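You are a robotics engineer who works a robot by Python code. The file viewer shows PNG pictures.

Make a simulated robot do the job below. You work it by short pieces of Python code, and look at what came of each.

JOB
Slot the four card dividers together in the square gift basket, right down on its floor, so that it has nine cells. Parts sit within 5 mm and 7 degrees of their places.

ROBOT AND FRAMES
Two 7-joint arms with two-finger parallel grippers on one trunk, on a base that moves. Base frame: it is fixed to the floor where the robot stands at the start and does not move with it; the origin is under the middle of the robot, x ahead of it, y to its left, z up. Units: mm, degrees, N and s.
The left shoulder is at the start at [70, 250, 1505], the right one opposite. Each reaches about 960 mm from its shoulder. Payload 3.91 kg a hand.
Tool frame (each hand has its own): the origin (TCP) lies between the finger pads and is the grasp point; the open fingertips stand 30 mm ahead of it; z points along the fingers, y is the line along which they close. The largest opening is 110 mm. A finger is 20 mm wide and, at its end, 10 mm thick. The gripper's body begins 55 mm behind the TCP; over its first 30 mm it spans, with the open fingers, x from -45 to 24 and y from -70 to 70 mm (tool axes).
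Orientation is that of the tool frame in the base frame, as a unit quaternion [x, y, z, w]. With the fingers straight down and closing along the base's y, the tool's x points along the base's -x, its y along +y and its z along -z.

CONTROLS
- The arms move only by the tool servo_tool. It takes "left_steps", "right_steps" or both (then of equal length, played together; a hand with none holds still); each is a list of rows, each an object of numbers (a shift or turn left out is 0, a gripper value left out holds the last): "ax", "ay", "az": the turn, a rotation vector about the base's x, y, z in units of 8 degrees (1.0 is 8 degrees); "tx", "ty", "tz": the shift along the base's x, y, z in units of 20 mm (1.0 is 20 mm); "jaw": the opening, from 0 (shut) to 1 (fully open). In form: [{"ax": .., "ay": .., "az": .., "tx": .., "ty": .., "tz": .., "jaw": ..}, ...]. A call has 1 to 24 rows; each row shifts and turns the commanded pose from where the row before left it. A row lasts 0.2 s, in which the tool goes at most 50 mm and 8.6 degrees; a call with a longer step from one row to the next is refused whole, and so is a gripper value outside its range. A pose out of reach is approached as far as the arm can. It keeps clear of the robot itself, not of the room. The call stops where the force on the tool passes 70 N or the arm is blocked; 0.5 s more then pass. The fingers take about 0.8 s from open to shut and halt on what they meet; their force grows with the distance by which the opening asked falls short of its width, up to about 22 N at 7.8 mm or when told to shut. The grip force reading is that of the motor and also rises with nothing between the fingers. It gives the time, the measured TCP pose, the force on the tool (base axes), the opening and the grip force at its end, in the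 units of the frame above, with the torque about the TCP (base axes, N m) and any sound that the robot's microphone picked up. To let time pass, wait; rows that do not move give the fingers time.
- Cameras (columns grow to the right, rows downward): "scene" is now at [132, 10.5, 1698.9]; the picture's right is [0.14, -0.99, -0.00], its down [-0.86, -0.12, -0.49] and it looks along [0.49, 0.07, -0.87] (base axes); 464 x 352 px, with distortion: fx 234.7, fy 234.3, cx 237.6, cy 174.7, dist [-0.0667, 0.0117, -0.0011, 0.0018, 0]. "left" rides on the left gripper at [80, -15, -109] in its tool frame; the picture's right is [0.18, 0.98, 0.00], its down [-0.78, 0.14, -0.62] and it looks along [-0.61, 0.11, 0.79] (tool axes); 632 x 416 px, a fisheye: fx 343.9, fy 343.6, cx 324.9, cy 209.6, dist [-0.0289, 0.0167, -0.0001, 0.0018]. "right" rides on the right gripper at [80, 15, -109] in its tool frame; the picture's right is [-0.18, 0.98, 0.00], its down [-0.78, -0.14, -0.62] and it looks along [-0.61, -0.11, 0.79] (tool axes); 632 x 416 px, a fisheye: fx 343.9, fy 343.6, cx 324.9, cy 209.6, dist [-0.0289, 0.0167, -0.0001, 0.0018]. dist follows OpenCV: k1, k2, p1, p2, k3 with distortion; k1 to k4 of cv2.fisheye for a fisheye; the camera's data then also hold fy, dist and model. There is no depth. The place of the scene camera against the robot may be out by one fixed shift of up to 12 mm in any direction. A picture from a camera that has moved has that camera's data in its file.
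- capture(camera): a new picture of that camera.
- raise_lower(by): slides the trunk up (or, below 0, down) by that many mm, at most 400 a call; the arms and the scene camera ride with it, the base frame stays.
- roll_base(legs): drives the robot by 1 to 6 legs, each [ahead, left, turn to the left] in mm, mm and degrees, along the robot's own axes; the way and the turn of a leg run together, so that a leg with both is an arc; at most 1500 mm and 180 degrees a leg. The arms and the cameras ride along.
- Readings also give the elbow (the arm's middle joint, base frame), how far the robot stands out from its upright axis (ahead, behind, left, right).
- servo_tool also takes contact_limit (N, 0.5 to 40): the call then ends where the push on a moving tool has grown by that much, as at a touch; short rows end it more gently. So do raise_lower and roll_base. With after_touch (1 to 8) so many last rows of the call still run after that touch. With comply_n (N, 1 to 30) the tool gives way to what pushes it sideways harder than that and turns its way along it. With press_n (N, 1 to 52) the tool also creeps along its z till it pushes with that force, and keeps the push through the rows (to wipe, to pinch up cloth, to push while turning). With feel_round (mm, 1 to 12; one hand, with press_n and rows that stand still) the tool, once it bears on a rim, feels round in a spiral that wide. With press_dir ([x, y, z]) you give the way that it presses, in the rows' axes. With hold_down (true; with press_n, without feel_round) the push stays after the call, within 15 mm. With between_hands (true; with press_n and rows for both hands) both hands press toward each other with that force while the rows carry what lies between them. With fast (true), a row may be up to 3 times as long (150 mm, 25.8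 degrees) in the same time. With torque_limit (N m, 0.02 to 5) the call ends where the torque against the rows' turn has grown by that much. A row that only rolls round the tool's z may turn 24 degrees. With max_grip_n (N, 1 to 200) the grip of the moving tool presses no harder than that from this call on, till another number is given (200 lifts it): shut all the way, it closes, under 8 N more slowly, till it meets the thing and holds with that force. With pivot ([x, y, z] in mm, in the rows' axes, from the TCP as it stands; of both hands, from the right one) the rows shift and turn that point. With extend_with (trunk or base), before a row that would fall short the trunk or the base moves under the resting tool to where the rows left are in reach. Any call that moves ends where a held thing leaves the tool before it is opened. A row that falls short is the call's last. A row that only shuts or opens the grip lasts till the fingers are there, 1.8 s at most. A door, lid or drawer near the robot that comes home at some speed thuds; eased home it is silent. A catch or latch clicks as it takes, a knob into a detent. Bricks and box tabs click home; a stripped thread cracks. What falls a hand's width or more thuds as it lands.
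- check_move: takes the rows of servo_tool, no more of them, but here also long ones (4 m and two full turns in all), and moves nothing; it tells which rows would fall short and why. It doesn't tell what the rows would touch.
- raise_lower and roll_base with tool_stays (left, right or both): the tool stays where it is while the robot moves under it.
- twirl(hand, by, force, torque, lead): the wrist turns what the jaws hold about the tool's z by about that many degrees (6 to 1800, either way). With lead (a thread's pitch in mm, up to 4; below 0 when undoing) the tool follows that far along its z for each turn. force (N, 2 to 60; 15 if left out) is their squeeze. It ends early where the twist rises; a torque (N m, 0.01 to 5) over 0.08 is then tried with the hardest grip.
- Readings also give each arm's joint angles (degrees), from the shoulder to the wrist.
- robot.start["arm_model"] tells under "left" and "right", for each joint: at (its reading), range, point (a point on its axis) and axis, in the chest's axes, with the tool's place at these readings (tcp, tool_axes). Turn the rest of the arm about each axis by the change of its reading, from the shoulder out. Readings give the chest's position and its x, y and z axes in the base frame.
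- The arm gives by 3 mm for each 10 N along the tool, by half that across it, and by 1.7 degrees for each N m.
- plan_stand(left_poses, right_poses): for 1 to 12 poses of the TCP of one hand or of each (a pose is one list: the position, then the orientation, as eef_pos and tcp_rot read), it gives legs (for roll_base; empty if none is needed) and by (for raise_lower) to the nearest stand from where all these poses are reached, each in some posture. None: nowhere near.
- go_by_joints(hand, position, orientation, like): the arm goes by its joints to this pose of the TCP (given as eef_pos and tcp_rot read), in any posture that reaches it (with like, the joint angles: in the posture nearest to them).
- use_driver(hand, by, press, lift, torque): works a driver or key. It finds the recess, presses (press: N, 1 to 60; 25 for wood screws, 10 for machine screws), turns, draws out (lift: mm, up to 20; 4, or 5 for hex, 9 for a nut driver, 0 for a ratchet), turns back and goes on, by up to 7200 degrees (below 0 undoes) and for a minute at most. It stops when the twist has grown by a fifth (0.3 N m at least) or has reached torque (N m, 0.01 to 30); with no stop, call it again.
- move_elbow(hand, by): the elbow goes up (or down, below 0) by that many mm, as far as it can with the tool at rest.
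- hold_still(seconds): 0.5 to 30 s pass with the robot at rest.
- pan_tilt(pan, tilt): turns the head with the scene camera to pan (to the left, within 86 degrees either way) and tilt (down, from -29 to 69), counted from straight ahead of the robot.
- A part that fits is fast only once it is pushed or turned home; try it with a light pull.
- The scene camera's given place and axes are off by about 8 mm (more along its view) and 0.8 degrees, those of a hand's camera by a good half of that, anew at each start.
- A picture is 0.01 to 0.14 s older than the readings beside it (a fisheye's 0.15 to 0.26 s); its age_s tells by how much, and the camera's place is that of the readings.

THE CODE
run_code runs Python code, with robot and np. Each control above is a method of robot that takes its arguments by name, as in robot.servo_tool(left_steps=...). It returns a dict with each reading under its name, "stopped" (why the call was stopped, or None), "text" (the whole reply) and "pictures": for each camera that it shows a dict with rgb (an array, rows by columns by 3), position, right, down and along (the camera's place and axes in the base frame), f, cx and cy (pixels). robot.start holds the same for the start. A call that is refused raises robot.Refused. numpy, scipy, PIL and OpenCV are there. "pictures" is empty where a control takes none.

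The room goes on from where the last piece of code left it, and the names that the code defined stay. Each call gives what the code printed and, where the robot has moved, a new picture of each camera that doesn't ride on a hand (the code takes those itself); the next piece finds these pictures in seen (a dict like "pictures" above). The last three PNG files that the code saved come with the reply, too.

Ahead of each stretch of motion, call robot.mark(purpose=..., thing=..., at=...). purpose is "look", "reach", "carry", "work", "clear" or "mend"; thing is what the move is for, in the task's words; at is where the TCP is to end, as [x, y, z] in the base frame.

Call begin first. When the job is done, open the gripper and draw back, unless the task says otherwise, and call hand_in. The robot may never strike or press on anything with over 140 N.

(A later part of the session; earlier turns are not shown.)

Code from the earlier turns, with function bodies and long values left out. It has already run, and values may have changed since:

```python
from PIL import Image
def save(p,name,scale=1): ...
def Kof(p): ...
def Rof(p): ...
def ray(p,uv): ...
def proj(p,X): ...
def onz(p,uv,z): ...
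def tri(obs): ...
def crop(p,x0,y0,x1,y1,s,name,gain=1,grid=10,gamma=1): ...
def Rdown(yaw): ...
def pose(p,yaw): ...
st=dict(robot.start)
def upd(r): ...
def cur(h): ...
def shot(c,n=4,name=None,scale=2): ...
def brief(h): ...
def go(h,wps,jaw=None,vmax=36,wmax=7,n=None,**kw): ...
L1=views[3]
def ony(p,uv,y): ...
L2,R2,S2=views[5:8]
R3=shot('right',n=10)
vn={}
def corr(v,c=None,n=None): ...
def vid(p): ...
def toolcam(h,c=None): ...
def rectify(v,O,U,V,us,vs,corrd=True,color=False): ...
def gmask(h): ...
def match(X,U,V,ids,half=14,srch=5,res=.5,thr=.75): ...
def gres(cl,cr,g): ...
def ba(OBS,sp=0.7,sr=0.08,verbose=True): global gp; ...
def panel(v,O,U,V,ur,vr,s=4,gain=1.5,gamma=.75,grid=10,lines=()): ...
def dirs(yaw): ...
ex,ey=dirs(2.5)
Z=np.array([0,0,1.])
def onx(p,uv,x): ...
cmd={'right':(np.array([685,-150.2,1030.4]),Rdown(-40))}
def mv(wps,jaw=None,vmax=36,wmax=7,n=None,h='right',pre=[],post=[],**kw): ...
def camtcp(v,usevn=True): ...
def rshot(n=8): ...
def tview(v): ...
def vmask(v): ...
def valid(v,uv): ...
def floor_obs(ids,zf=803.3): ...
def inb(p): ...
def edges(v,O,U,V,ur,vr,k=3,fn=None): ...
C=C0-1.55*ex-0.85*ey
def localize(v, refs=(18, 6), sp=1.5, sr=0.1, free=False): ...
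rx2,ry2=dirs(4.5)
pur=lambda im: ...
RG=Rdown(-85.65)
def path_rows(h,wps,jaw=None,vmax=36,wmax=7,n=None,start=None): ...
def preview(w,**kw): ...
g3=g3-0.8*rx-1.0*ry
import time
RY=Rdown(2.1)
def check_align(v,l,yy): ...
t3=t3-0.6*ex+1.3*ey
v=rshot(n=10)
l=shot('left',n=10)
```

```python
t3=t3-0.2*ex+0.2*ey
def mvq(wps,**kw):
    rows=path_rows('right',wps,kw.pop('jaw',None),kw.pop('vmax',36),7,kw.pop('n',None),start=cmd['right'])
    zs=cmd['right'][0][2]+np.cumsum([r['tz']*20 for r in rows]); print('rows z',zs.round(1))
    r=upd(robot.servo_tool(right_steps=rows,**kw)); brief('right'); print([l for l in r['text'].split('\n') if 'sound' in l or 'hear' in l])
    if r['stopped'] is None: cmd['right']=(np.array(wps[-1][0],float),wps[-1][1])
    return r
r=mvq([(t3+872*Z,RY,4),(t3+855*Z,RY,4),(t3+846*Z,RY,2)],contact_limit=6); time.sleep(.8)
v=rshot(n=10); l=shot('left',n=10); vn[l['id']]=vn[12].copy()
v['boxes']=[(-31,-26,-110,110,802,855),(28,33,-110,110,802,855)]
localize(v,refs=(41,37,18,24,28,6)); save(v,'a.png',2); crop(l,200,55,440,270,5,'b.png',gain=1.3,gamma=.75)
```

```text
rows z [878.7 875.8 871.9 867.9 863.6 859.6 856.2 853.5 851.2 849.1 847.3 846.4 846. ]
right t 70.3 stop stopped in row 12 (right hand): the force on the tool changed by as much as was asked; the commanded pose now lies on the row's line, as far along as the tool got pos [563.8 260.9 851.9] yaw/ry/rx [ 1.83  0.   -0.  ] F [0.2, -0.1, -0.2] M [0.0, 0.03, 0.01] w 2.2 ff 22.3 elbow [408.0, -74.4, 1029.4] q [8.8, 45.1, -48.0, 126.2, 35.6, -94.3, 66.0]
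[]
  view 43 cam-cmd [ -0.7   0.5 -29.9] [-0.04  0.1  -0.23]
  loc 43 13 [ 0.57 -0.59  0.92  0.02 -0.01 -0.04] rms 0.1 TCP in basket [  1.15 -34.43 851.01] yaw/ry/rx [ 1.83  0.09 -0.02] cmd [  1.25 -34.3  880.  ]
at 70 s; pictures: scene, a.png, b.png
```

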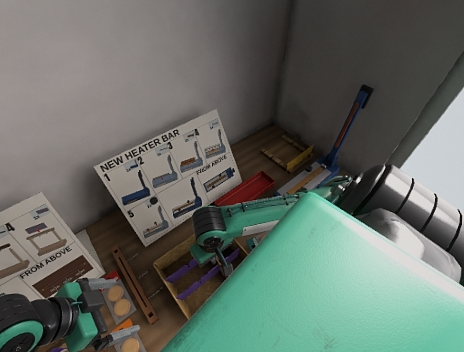

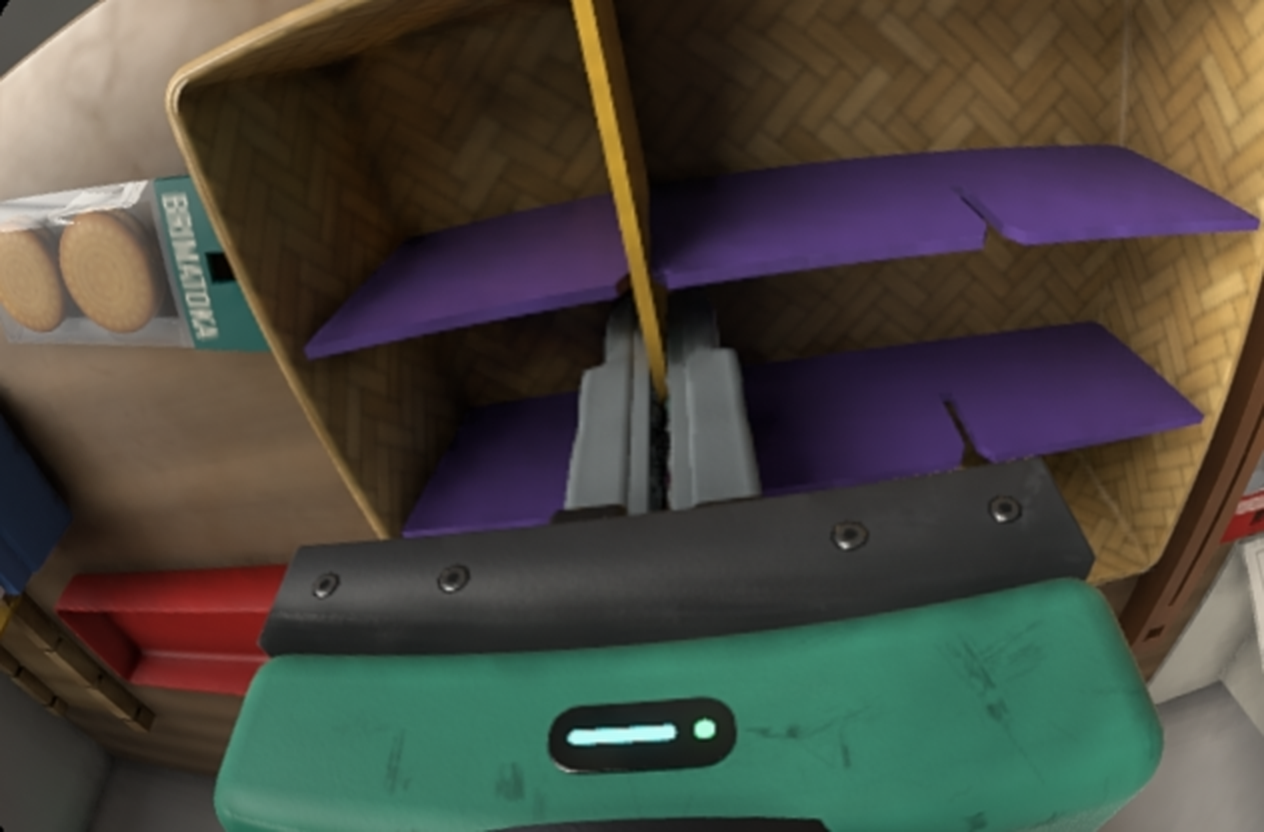

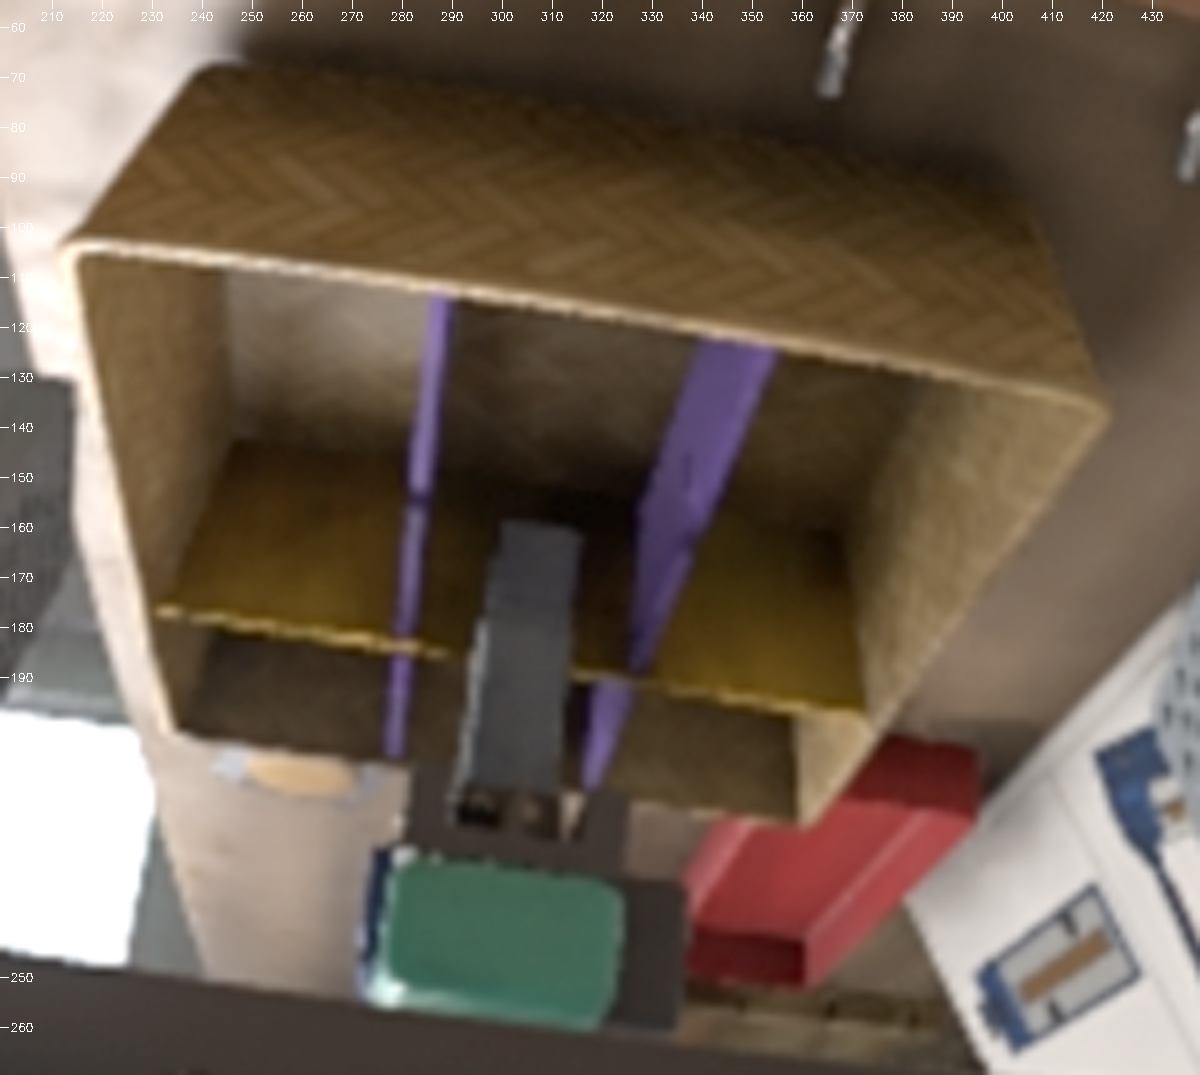

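```python
X,res=tri([(corr(R3),(124,202)),(corr(L1),(464.5,177.5)),(corr(L2),(290,243))]); print(X,res)
for x in (598,603,608): print(onx(corr(R3),[(21,407),(70,290)],x).round(0).tolist())
Sh=np.array([302.5,179.5,1319])
def swivel(W,E):
    u=(W-Sh)/np.linalg.norm(W-Sh); dn=-Z-(-Z@u)*u; dn/=np.linalg.norm(dn); o=np.cross(dn,u); e=E-Sh
    return np.degrees(np.arctan2(e@o,e@dn))
def elbow(W,s):
    d=np.linalg.norm(W-Sh); u=(W-Sh)/d; dn=-Z-(-Z@u)*u; dn/=np.linalg.norm(dn); o=np.cross(dn,u)
    a=(d*d+400.5**2-370.5**2)/2/d; rr=np.sqrt(400.5**2-a*a); s=np.radians(s); return Sh+a*u+rr*(np.cos(s)*dn+np.sin(s)*o)
for p,E in [((743,-259,906),(389.5,-141,1101)),((532,293,916),(377,-25,983)),((834.7,-256,904),(484.6,-130,1146.6)),((588,296,916),(442.6,-30,1009)),((789.5,-258,902),(436,-167.5,1170)),((789,-259,850),(446,-147,1142)),((561,259,913),(426,-81,1044)),((563.8,261,852),(408,-74,1029))]:
    print(p,swivel(np.array(p)+190*Z,np.array(E)).round(1))
lev=np.linspace(X,onx(corr(R3),[(21,407)],603)[0],40)
for z in (902,850):
    W=np.array([699,-266,z+190.])
    for s in (30,40,50,60,70,80,90):
        E=elbow(W,s); fa=np.linspace(E,W,60); print(z,s,E.round(0),np.linalg.norm(fa[:,None]-lev[None],axis=2).min().round(0))
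```

```text
[ 595.  -306.6  948.5] [array([-0.7,  0.3]), array([ 0.2, -0.1]), array([ 0. , -0.1])]
[[598.0, -317.0, 1126.0], [598.0, -291.0, 1050.0]]
[[603.0, -279.0, 1130.0], [603.0, -257.0, 1066.0]]
[[608.0, -240.0, 1133.0], [608.0, -223.0, 1082.0]]
(743, -259, 906) 56.9
(532, 293, 916) 38.3
(834.7, -256, 904) 64.6
(588, 296, 916) 47.5
(789.5, -258, 902) 79.2
(789, -259, 850) 76.4
(561, 259, 913) 56.5
(563.8, 261, 852) 55.8
902 30 [ 387.  -78. 1024.] 68.0
902 40 [ 369. -104. 1044.] 61.0
902 50 [ 355. -129. 1069.] 54.0
902 60 [ 347. -152. 1098.] 47.0
902 70 [ 343. -171. 1130.] 41.0
902 80 [ 344. -187. 1164.] 36.0
902 90 [ 351. -200. 1199.] 32.0
850 30 [ 388.  -67. 1015.] 76.0
850 40 [ 372.  -92. 1033.] 70.0
850 50 [ 360. -116. 1055.] 63.0
850 60 [ 353. -139. 1081.] 57.0
850 70 [ 351. -159. 1110.] 52.0
850 80 [ 354. -175. 1141.] 47.0
850 90 [ 362. -188. 1172.] 42.0
at 70 s; pictures: none, as the robot has not moved
```

```python
lev=np.linspace([595,-306.6,948.5],[596,-324,1160],40)
cmd['right']=(t3+850.5*Z,RY)
robot.mark(purpose='clear',thing='card divider',at=(t3+905*Z).tolist())
r=upd(robot.servo_tool(right_steps=[{'jaw':.16}]))
r=mv([(t3+877*Z,RY),(t3+903*Z,RY)],jaw=.2,vmax=18)
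g4=g3-89.8*rx2
robot.mark(purpose='reach',thing='card divider',at=(g4+851*Z).tolist())
w=[((590,150,935),Rdown(-20)),((670,-130,938),Rdown(-75)),(g4+30*ry2+905*Z,RG,30)]
if preview(w,vmax=39):
    r=mv(w,vmax=39); time.sleep(.8)
    v=rshot()
    Image.fromarray(panel(v,g4+852*Z,rx2,ry2,(-130,100),(-70,130),s=4,gain=2)).save('b.png')
    print('tcp in rack frame',[(camtcp(v)[0]-g4)@a for a in (rx2,ry2,Z)])
    for q in [(45,75),(0,28),(-45,-15)]: print(edges(v,g4+852*Z,rx2,ry2,(-8,8),q,2))
    s=swivel(cur('right')[0]+190*Z,np.array(st['right_elbow'])); print('swivel',s)
    for z in (915,851):
        W=g4+(z+190)*Z; E=elbow(W,s+3); fa=np.linspace(E,W,60); print(z,np.linalg.norm(fa[:,None]-lev[None],axis=2).min().round(0))
    sc=shot('scene'); crop(sc,240,50,440,230,6,'a.png',gain=1.8,gamma=.75,grid=20)
    l=shot('left',n=8); crop(l,200,55,440,260,5,'c.png',gain=1.3,gamma=.75)
```

```text
right t 72.5 stop None pos [561.9 261.7 904.7] yaw/ry/rx [ 1.83  0.11 -0.  ] F [0.0, 0.4, -0.5] M [0.0, 0.01, 0.03] w 22.0 ff 0.2 elbow [423.1, -77.8, 1042.8] q [11.6, 45.7, -45.1, 132.2, 40.5, -101.3, 68.2]
  read-cmd [-0.4 -0.1  1.7] [-0.    0.11 -0.27]
17 max step 37.8 6.831430445543714
[[565, 250, 908], [571, 224, 917], [580, 189, 929], [589, 155, 935], [598, 120, 936], [608, 84, 936], [619, 47, 937], [629, 11, 937], [640, -25, 938], [650, -59, 938], [660, -93, 938], [668, -124, 938], [676, -154, 936], [683, -182, 928], [690, -209, 918], [695, -228, 909], [697, -236, 905]]
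every row is in reach
right t 77.3 stop None pos [ 697.2 -237.6  906.5] yaw/ry/rx [-85.7   -0.01  -0.16] F [-1.1, 0.2, -0.8] M [0.0, 0.02, -0.01] w 22.0 ff 0.0 elbow [389.3, -210.3, 1312.8] q [-15.3, 90.6, -20.8, 80.9, 97.1, -54.4, 84.6]
  read-cmd [ 0.3 -1.2  1.5] [-0.16 -0.01 -0.05]
  view 45 cam-cmd [-1.5  0.2 -1.4] [-0.04  0.04 -0.04]
tcp in rack frame [np.float64(-1.5053108564667812), np.float64(30.322176253969005), np.float64(903.5684531265307)]
[(-3.35, 31), (-0.35, -42)]
[(-3.45, 28), (-0.35, -29)]
[(-3.45, 13), (-0.35, -19)]
swivel 119.95381928352198
915 77.0
851 75.0
at 77 s; pictures: scene, b.png, a.png, c.png
```

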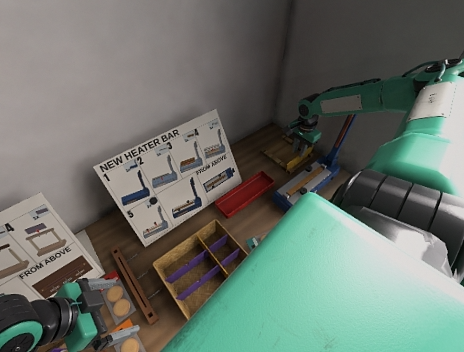

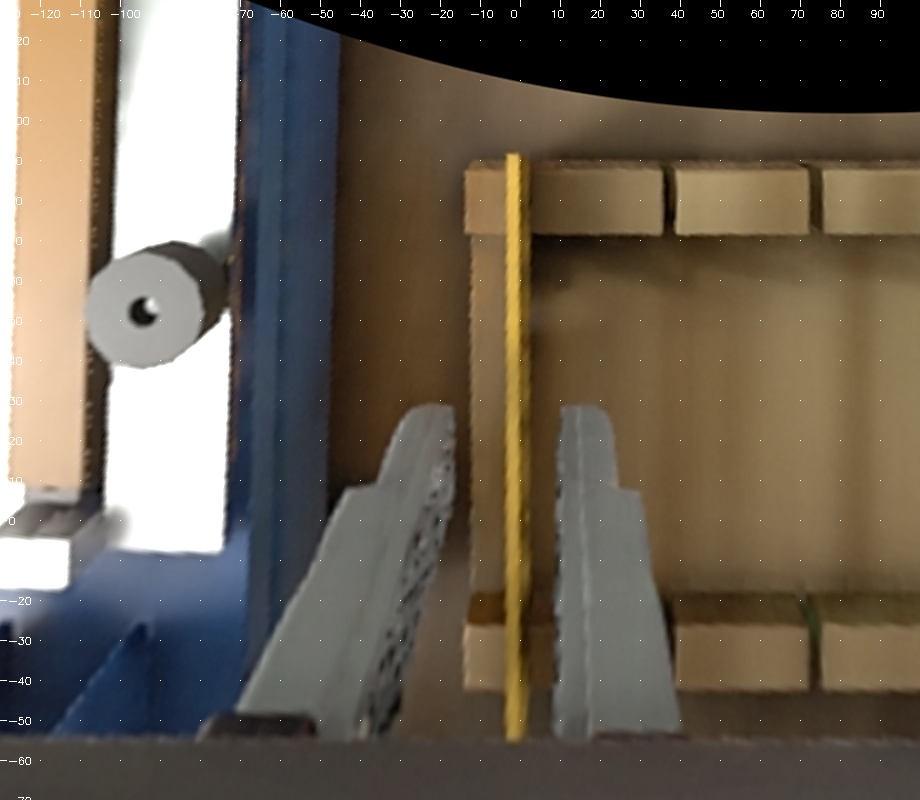

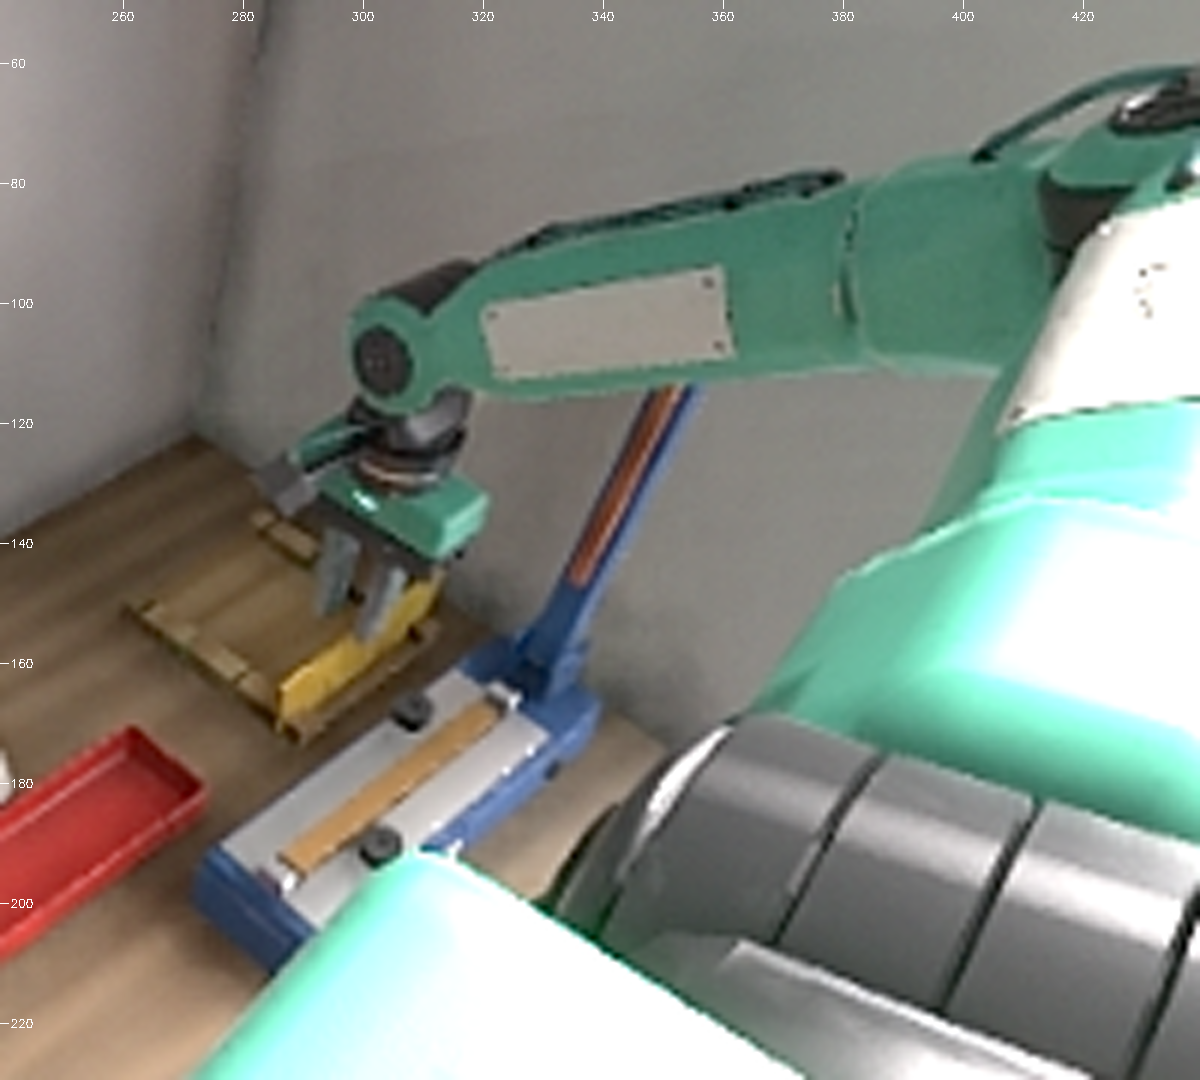

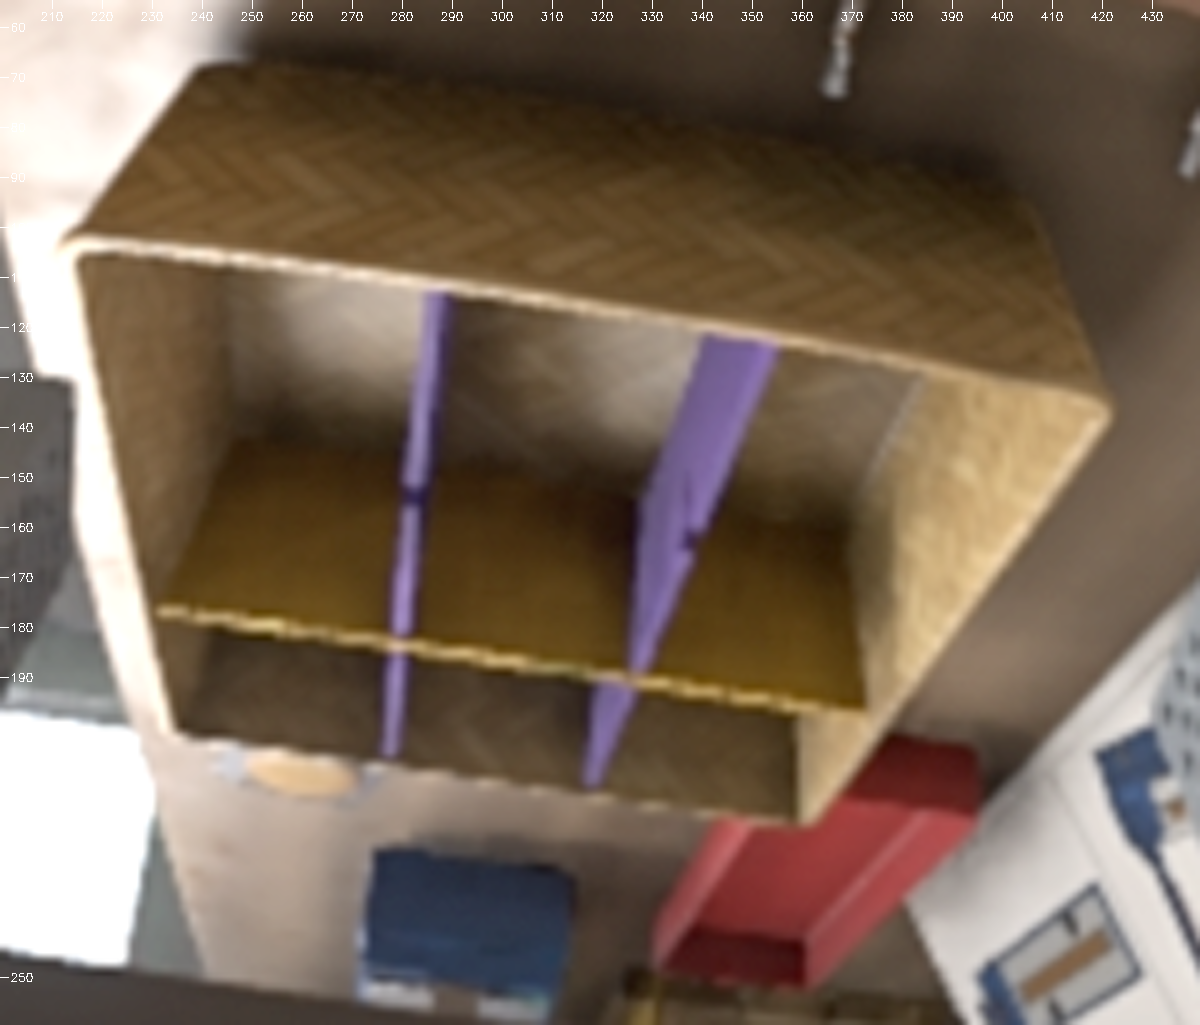

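```python
g4=g4-0.4*rx2+1.3*ry2
r=mv([(g4+5*ry2+878*Z,RG),(g4+851*Z,RG)],jaw=.16,vmax=16)
if r['stopped'] is None:
    v=rshot()
    r=upd(robot.servo_tool(right_steps=[{'jaw':0}])); brief('right')
    v2=rshot()
    Image.fromarray(np.hstack([crop(q,200,0,460,260,3,'b.png',gain=2,gamma=.75,grid=20) for q in (v,v2)])).save('b.png')
```

```text
right t 79.0 stop None pos [ 699.  -263.8  852.7] yaw/ry/rx [-85.7    0.08  -0.08] F [0.2, 0.3, 0.4] M [0.01, 0.0, 0.0] w 17.3 ff 0.0 elbow [379.0, -202.0, 1223.2] q [-8.2, 77.3, -18.0, 70.1, 86.2, -61.2, 78.2]
  read-cmd [0.2 1.2 1.7] [-0.08  0.08 -0.05]
  view 48 cam-cmd [-0.2  1.5  0.9] [-0.03  0.13  0.  ]
right t 79.5 stop None pos [ 699.5 -263.9  853.1] yaw/ry/rx [-85.54   0.16  -0.01] F [0.3, 0.1, 0.7] M [0.02, -0.01, -0.03] w 2.3 ff 22.1 elbow [378.6, -200.0, 1222.5] q [-7.9, 77.2, -18.1, 70.0, 86.1, -61.4, 78.1]
  view 49 cam-cmd [1.1 2.3 0.7] [ 0.03  0.12 -0.  ]
at 80 s; pictures: scene, b.png
```

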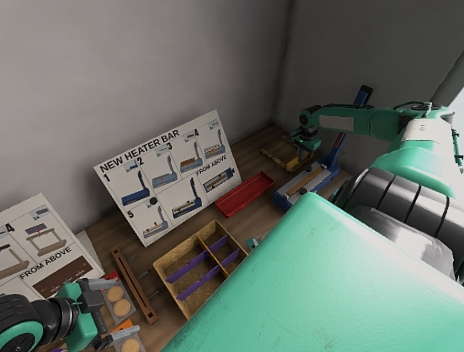

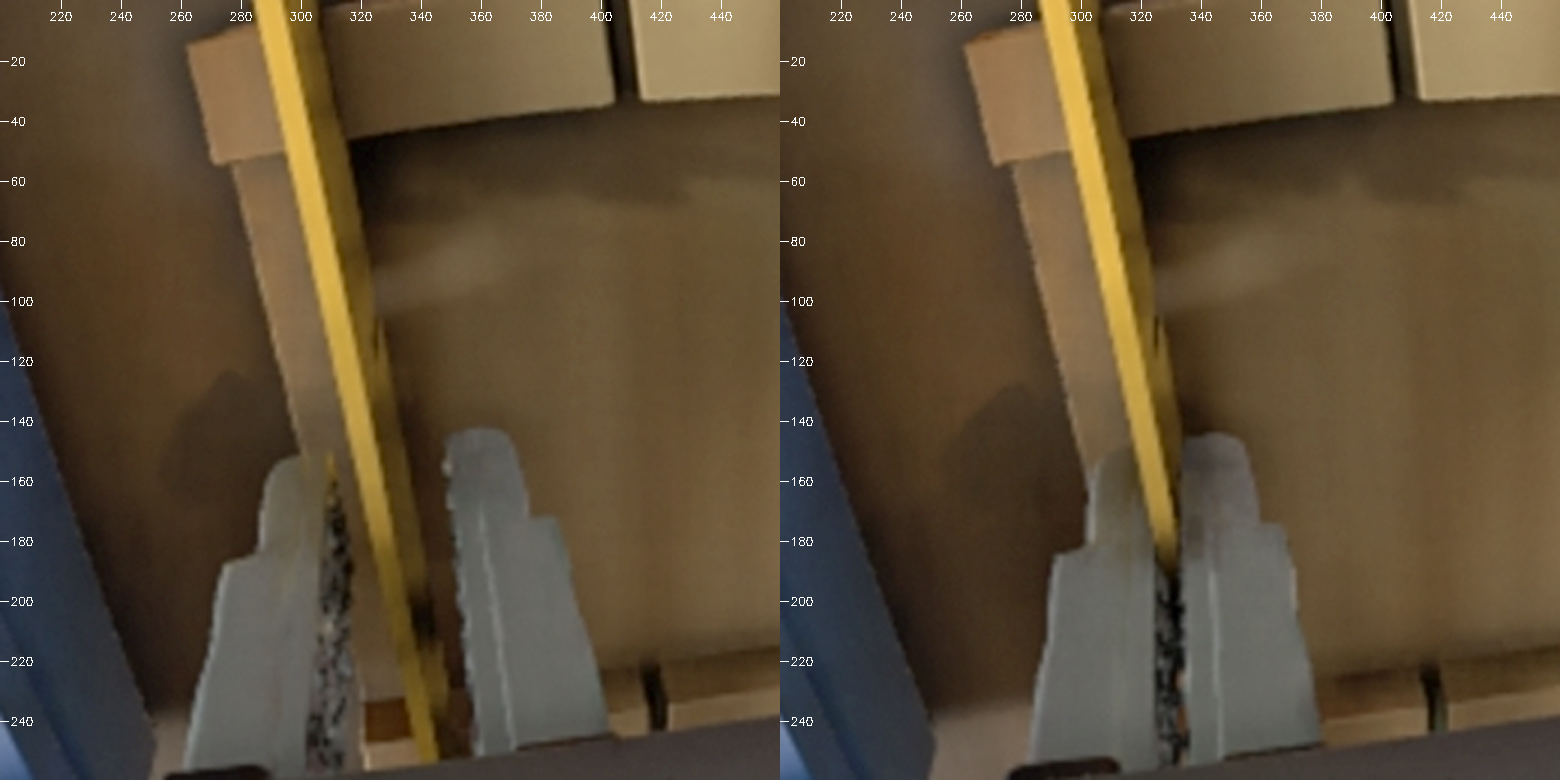

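```python
t4=C+0.4*ex+37.0*ey; RY=Rdown(2.15)
robot.mark(purpose='carry',thing='card divider',at=(t4+852*Z).tolist())
w=[(g4+882*Z,RG,18),(g4+25*ry2+925*Z,RG,28),((675,-130,950),Rdown(-75)),((585,200,950),Rdown(-12)),(t4+912*Z,RY,30)]
if preview(w,vmax=39):
    r=mv(w,vmax=39); time.sleep(.8)
    v=rshot(n=10); save(v,'b.png',2)
    l=shot('left',n=10); vn[l['id']]=vn[12].copy()
    BX=[(-31,-26,-110,110,802,855),(28,33,-110,110,802,855),(-90,90,-37,-32,802,855)]
    v['boxes']=BX
    localize(v,refs=(37,18,24,28,6)); check_align(v,l,37)
```

```text
23 max step 42.0 6.64799345710267
[[699, -265, 856], [699, -265, 869], [699, -264, 888], [698, -251, 914], [696, -231, 930], [689, -197, 941], [681, -156, 948], [672, -119, 950], [664, -83, 950], [654, -47, 950], [644, -10, 950], [633, 26, 950], [623, 62, 950], [612, 97, 950], [603, 131, 950], [594, 164, 950], [586, 195, 950], [580, 225, 948], [574, 253, 943], [568, 280, 934], [563, 306, 924], [560, 324, 916], [559, 333, 912]]
every row is in reach
right t 86.4 stop None pos [557.6 333.1 914. ] yaw/ry/rx [ 2.18 -0.12 -0.11] F [1.0, 0.9, -0.8] M [0.0, 0.01, 0.01] w 2.3 ff 21.9 elbow [522.0, -31.1, 1062.5] q [33.2, 41.3, -69.3, 129.8, 45.4, -99.0, 85.0]
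  read-cmd [-1.   0.3  2. ] [-0.11 -0.12  0.03]
  view 50 cam-cmd [ 0.5  1.4 -0.3] [-0.17 -0.1   0.06]
  loc 50 13 [-0.86 -0.01  0.67 -0.03  0.01  0.02] rms 0.14 TCP in basket [  0.12  38.4  912.33] yaw/ry/rx [ 2.23 -0.09 -0.19] cmd [  0.4  37.  912. ]
Y [[(-94.5, 49)], [(-27.6, 13), (-25.0, -10)], [(30.0, -16), (33.0, 19)], [(89.35, -1)]]
Yc [[(-80.8, 11)], [(-28.75, -27), (-24.65, 26)], [(30.0, -8), (33.2, 7)], [(85.9, -9)]]
Y [[(-82.05, -58)], [(-29.3, -21), (-27.2, 31)], [(30.25, -12), (32.75, 22)], [(88.3, -3)]]
Yc [[(-81.25, 11)], [(-28.5, -27), (-24.55, 25)], [(30.05, -4), (33.25, 7)], [(87.15, -11)]]
Y [[(-85.25, 7)], [(-27.15, -1), (-23.75, -1)], [(24.5, 2), (26.6, 1)], [(90.7, -18)]]
Yc [[(-85.3, 18)], [(-30.1, 0), (-23.7, -1)], [(24.55, 2), (29.5, 1)], [(90.7, -9)]]
P (left cam) [[(-29.55, 9), (-24.3, -7)], [(26.75, 1), (33.35, -10)]]
P (right cam) [[(-29.55, -5), (-26.6, -23)], [(24.7, 0), (32.0, -16)]]
at 86 s; pictures: scene, b.png, a.png
```

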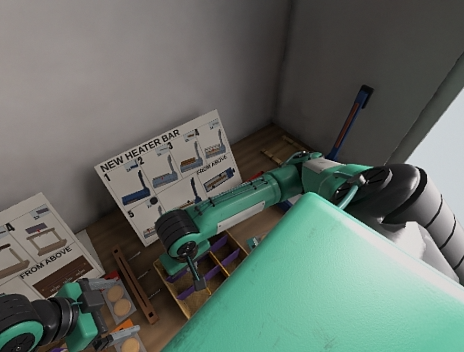

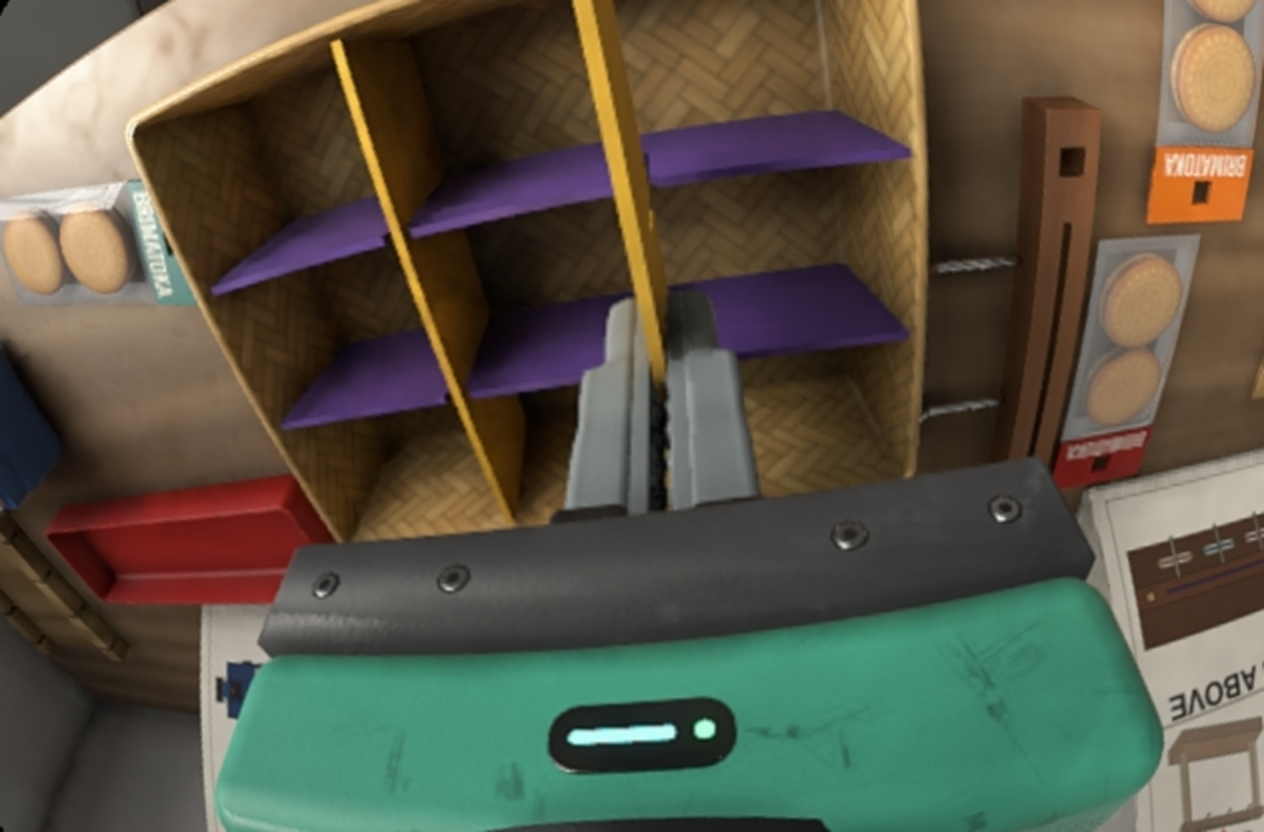

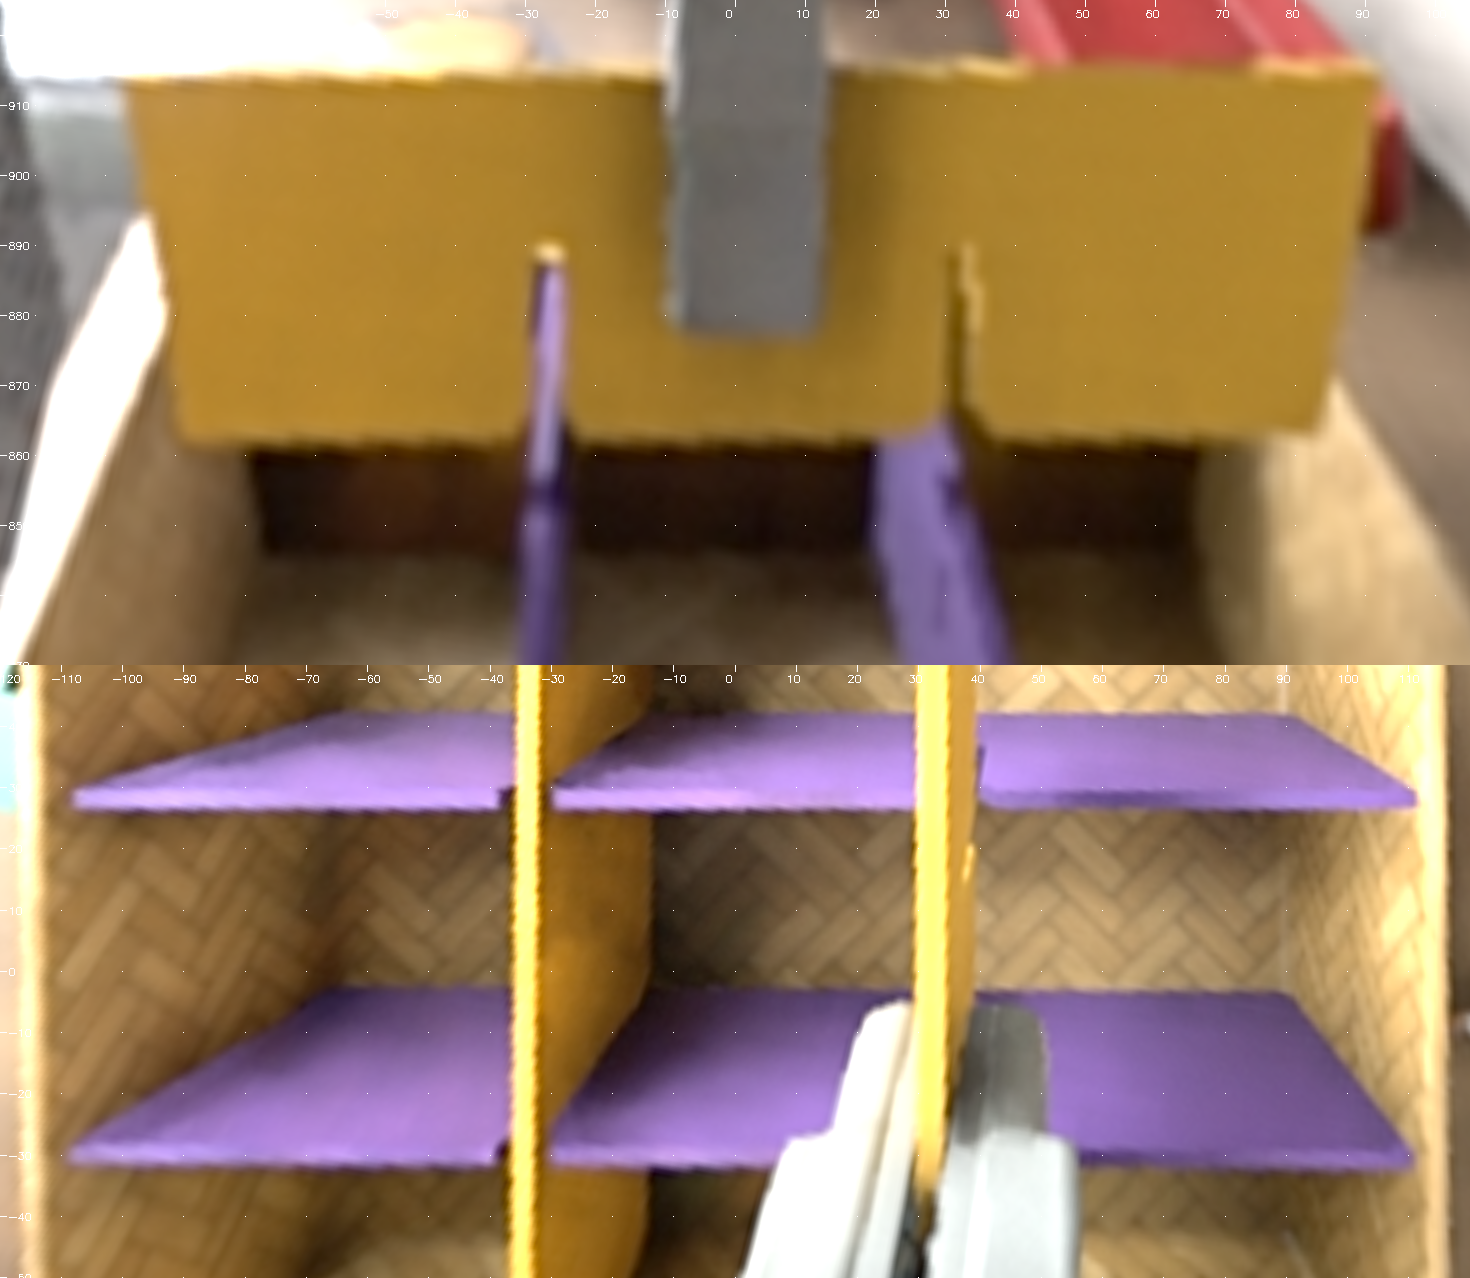

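```python
t4=t4-1.0*ex+0.4*ey
robot.mark(purpose='work',thing='card divider',at=(t4+852*Z).tolist())
r=mvq([(t4+900*Z,RY),(t4+882*Z,RY)],n=7,contact_limit=3); time.sleep(.8)
v=rshot(n=10); l=shot('left',n=10); vn[l['id']]=vn[12].copy(); v['boxes']=BX
localize(v,refs=(50,37,18,24,28,6)); check_align(v,l,37.3)
crop(v,240,20,420,200,5,'b.png',gain=2,gamma=.75)
```

```text
rows z [910.  905.7 899.9 894.1 888.4 884.  882. ]
right t 88.4 stop None pos [558.5 332.1 882.7] yaw/ry/rx [ 2.18 -0.12 -0.11] F [-0.7, 0.6, 0.6] M [0.0, 0.0, -0.03] w 2.3 ff 22.1 elbow [518.5, -34.8, 1055.9] q [31.9, 41.5, -71.6, 126.8, 42.7, -95.0, 83.8]
[]
  view 52 cam-cmd [ 0.1 -0.6 -1.2] [-0.03 -0.09  0.07]
  loc 52 12 [-0.34 -0.28  1.8  -0.02  0.    0.01] rms 0.14 TCP in basket [ -0.85  36.55 882.63] yaw/ry/rx [ 2.23 -0.09 -0.04] cmd [ -0.6  37.4 882. ]
Y [[(-94.6, -22)], [(-30.3, -2), (-24.3, 1)], [(28.8, -4), (34.3, 4)], [(84.45, 18)]]
Yc [[(-81.65, 4)], [(-30.1, -13), (-25.85, 13)], [(28.75, -10), (35.25, 10)], [(93.85, -1)]]
Y [[(-93.2, -51)], [(-29.75, -11), (-26.6, 11)], [(29.4, -7), (31.55, 11)], [(85.65, 14)]]
Yc [[(-83.25, 7)], [(-29.8, -12), (-26.05, 11)], [(28.25, -10), (32.6, 9)], [(93.85, -2)]]
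Y [[(-86.6, -57)], [(-29.35, -1), (-23.9, -2)], [(24.55, 2), (29.7, 1)], [(88.1, 4)]]
Yc [[(-85.3, 10)], [(-29.55, 0), (-23.75, -1)], [(24.5, 1), (29.75, 1)], [(88.15, -8)]]
P (left cam) [[(-29.35, 13), (-25.2, -11)], [(26.4, 6), (33.3, -10)]]
P (right cam) [[(-29.45, 7), (-26.35, -32)], [(29.3, 2), (32.45, -15)]]
at 88 s; pictures: scene, a.png, b.png
```

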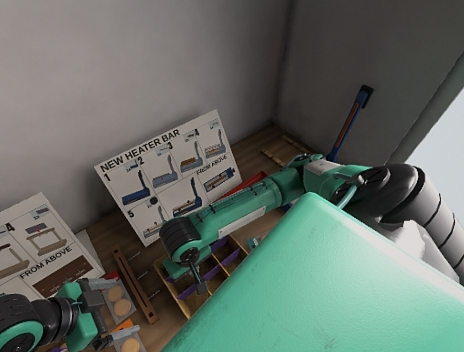

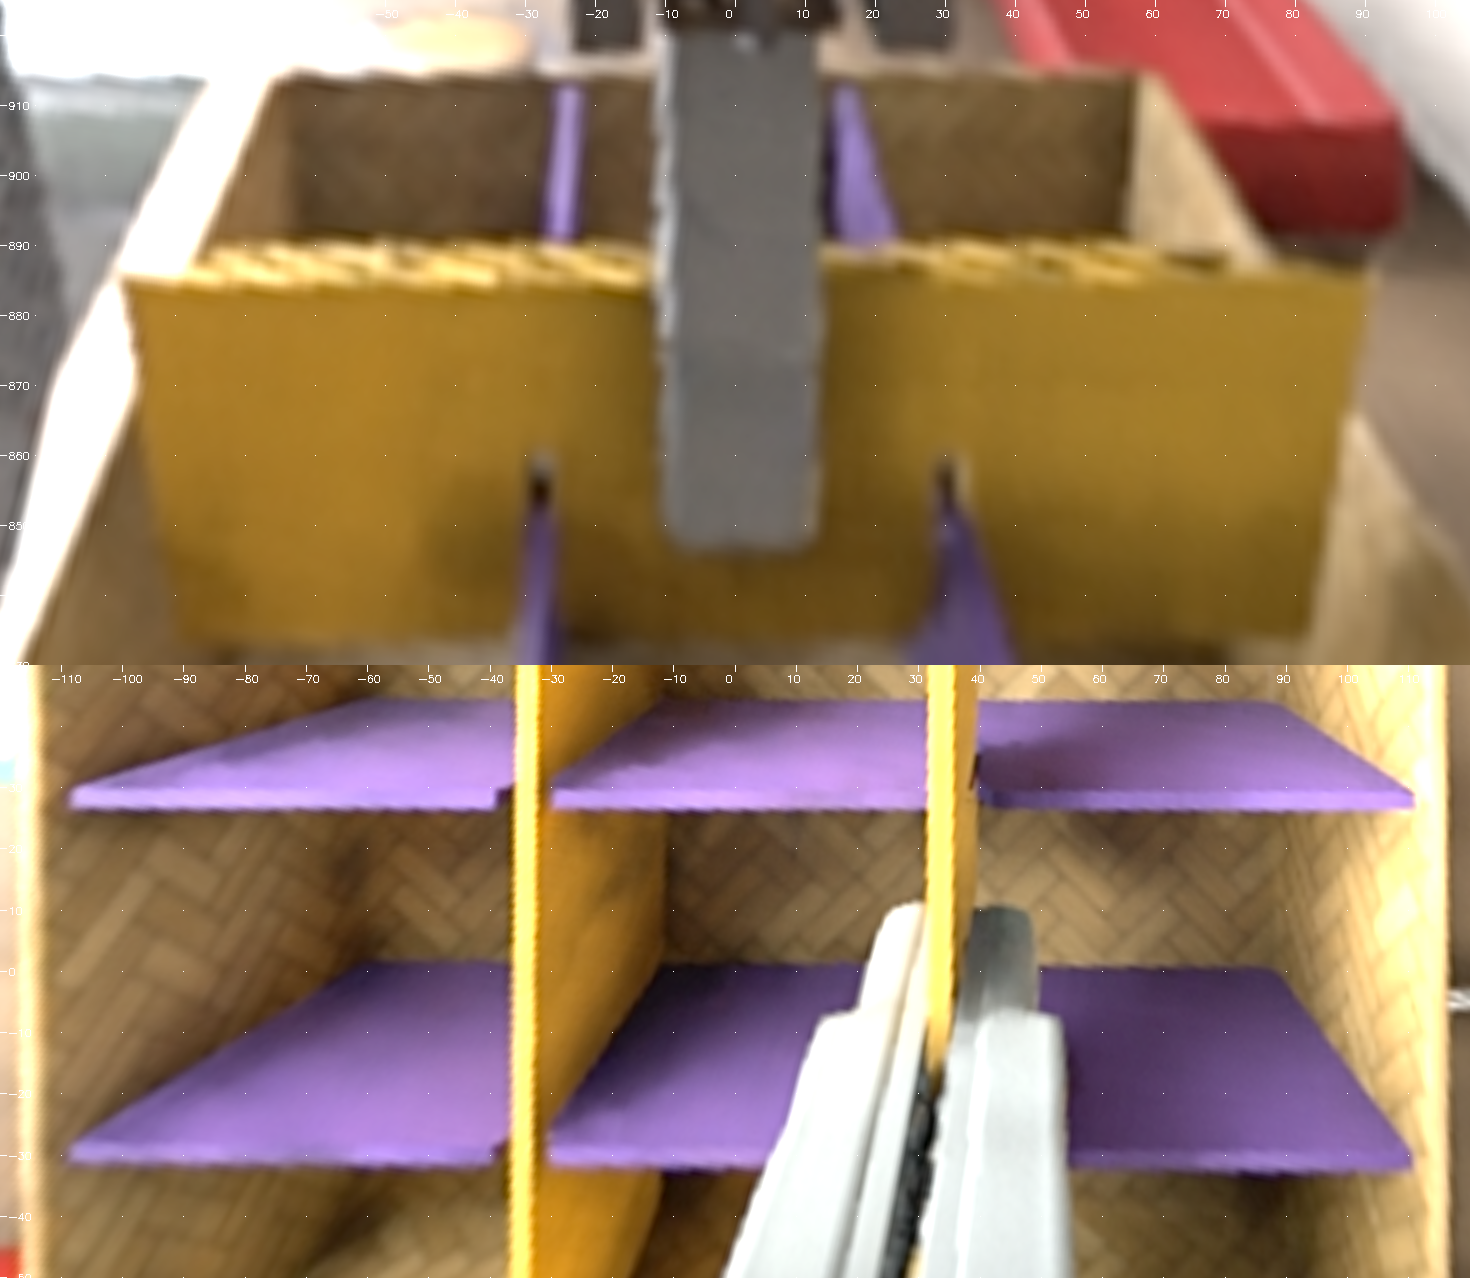

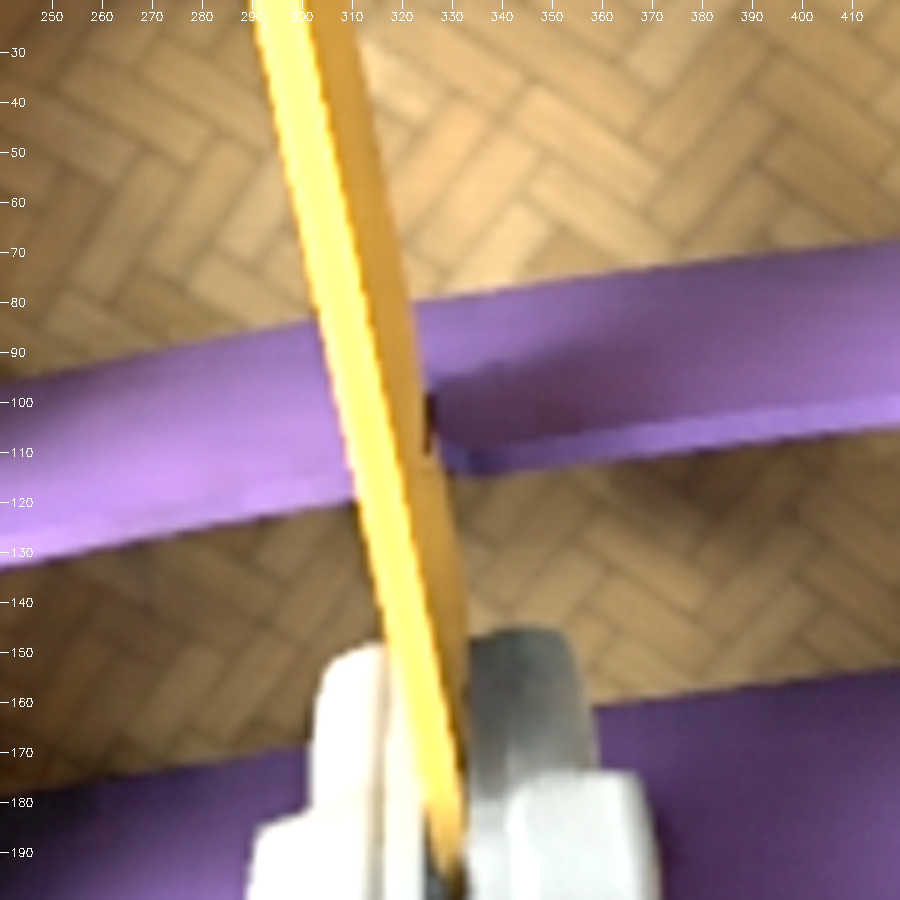

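```python
t4=t4+0.3*ex+0.5*ey
r=mvq([(t4+874*Z,RY,4),(t4+857*Z,RY,4),(t4+846*Z,RY,2)],contact_limit=7); time.sleep(.8)
v=rshot(n=10); l=shot('left',n=10); vn[l['id']]=vn[12].copy(); v['boxes']=BX
localize(v,refs=(52,50,37,18,24,28,6)); save(v,'a.png',2); crop(l,200,55,440,270,5,'b.png',gain=1.3,gamma=.75)
```

```text
rows z [880.7 877.8 873.9 869.9 865.6 861.6 858.1 855.4 853.  850.7 848.8 847.2 846.3 846. ]
right t 91.3 stop stopped in row 12 (right hand): the force on the tool changed by as much as was asked; the commanded pose now lies on the row's line, as far along as the tool got pos [559.2 333.3 852.7] yaw/ry/rx [ 2.18 -0.12 -0.11] F [0.9, 0.1, 0.0] M [0.05, 0.0, -0.01] w 2.3 ff 21.9 elbow [507.1, -33.4, 1050.9] q [29.9, 41.0, -72.7, 123.3, 39.9, -91.6, 82.3]
[]
  view 54 cam-cmd [ -0.1   2.4 -30.6] [-0.11  0.02  0.1 ]
  loc 54 10 [ 0.59 -2.55  0.84 -0.03 -0.01  0.05] rms 0.25 TCP in basket [ -0.05  37.28 852.25] yaw/ry/rx [ 2.31  0.01 -0.13] cmd [ -0.6  37.4 882. ]
at 91 s; pictures: scene, a.png, b.png
```

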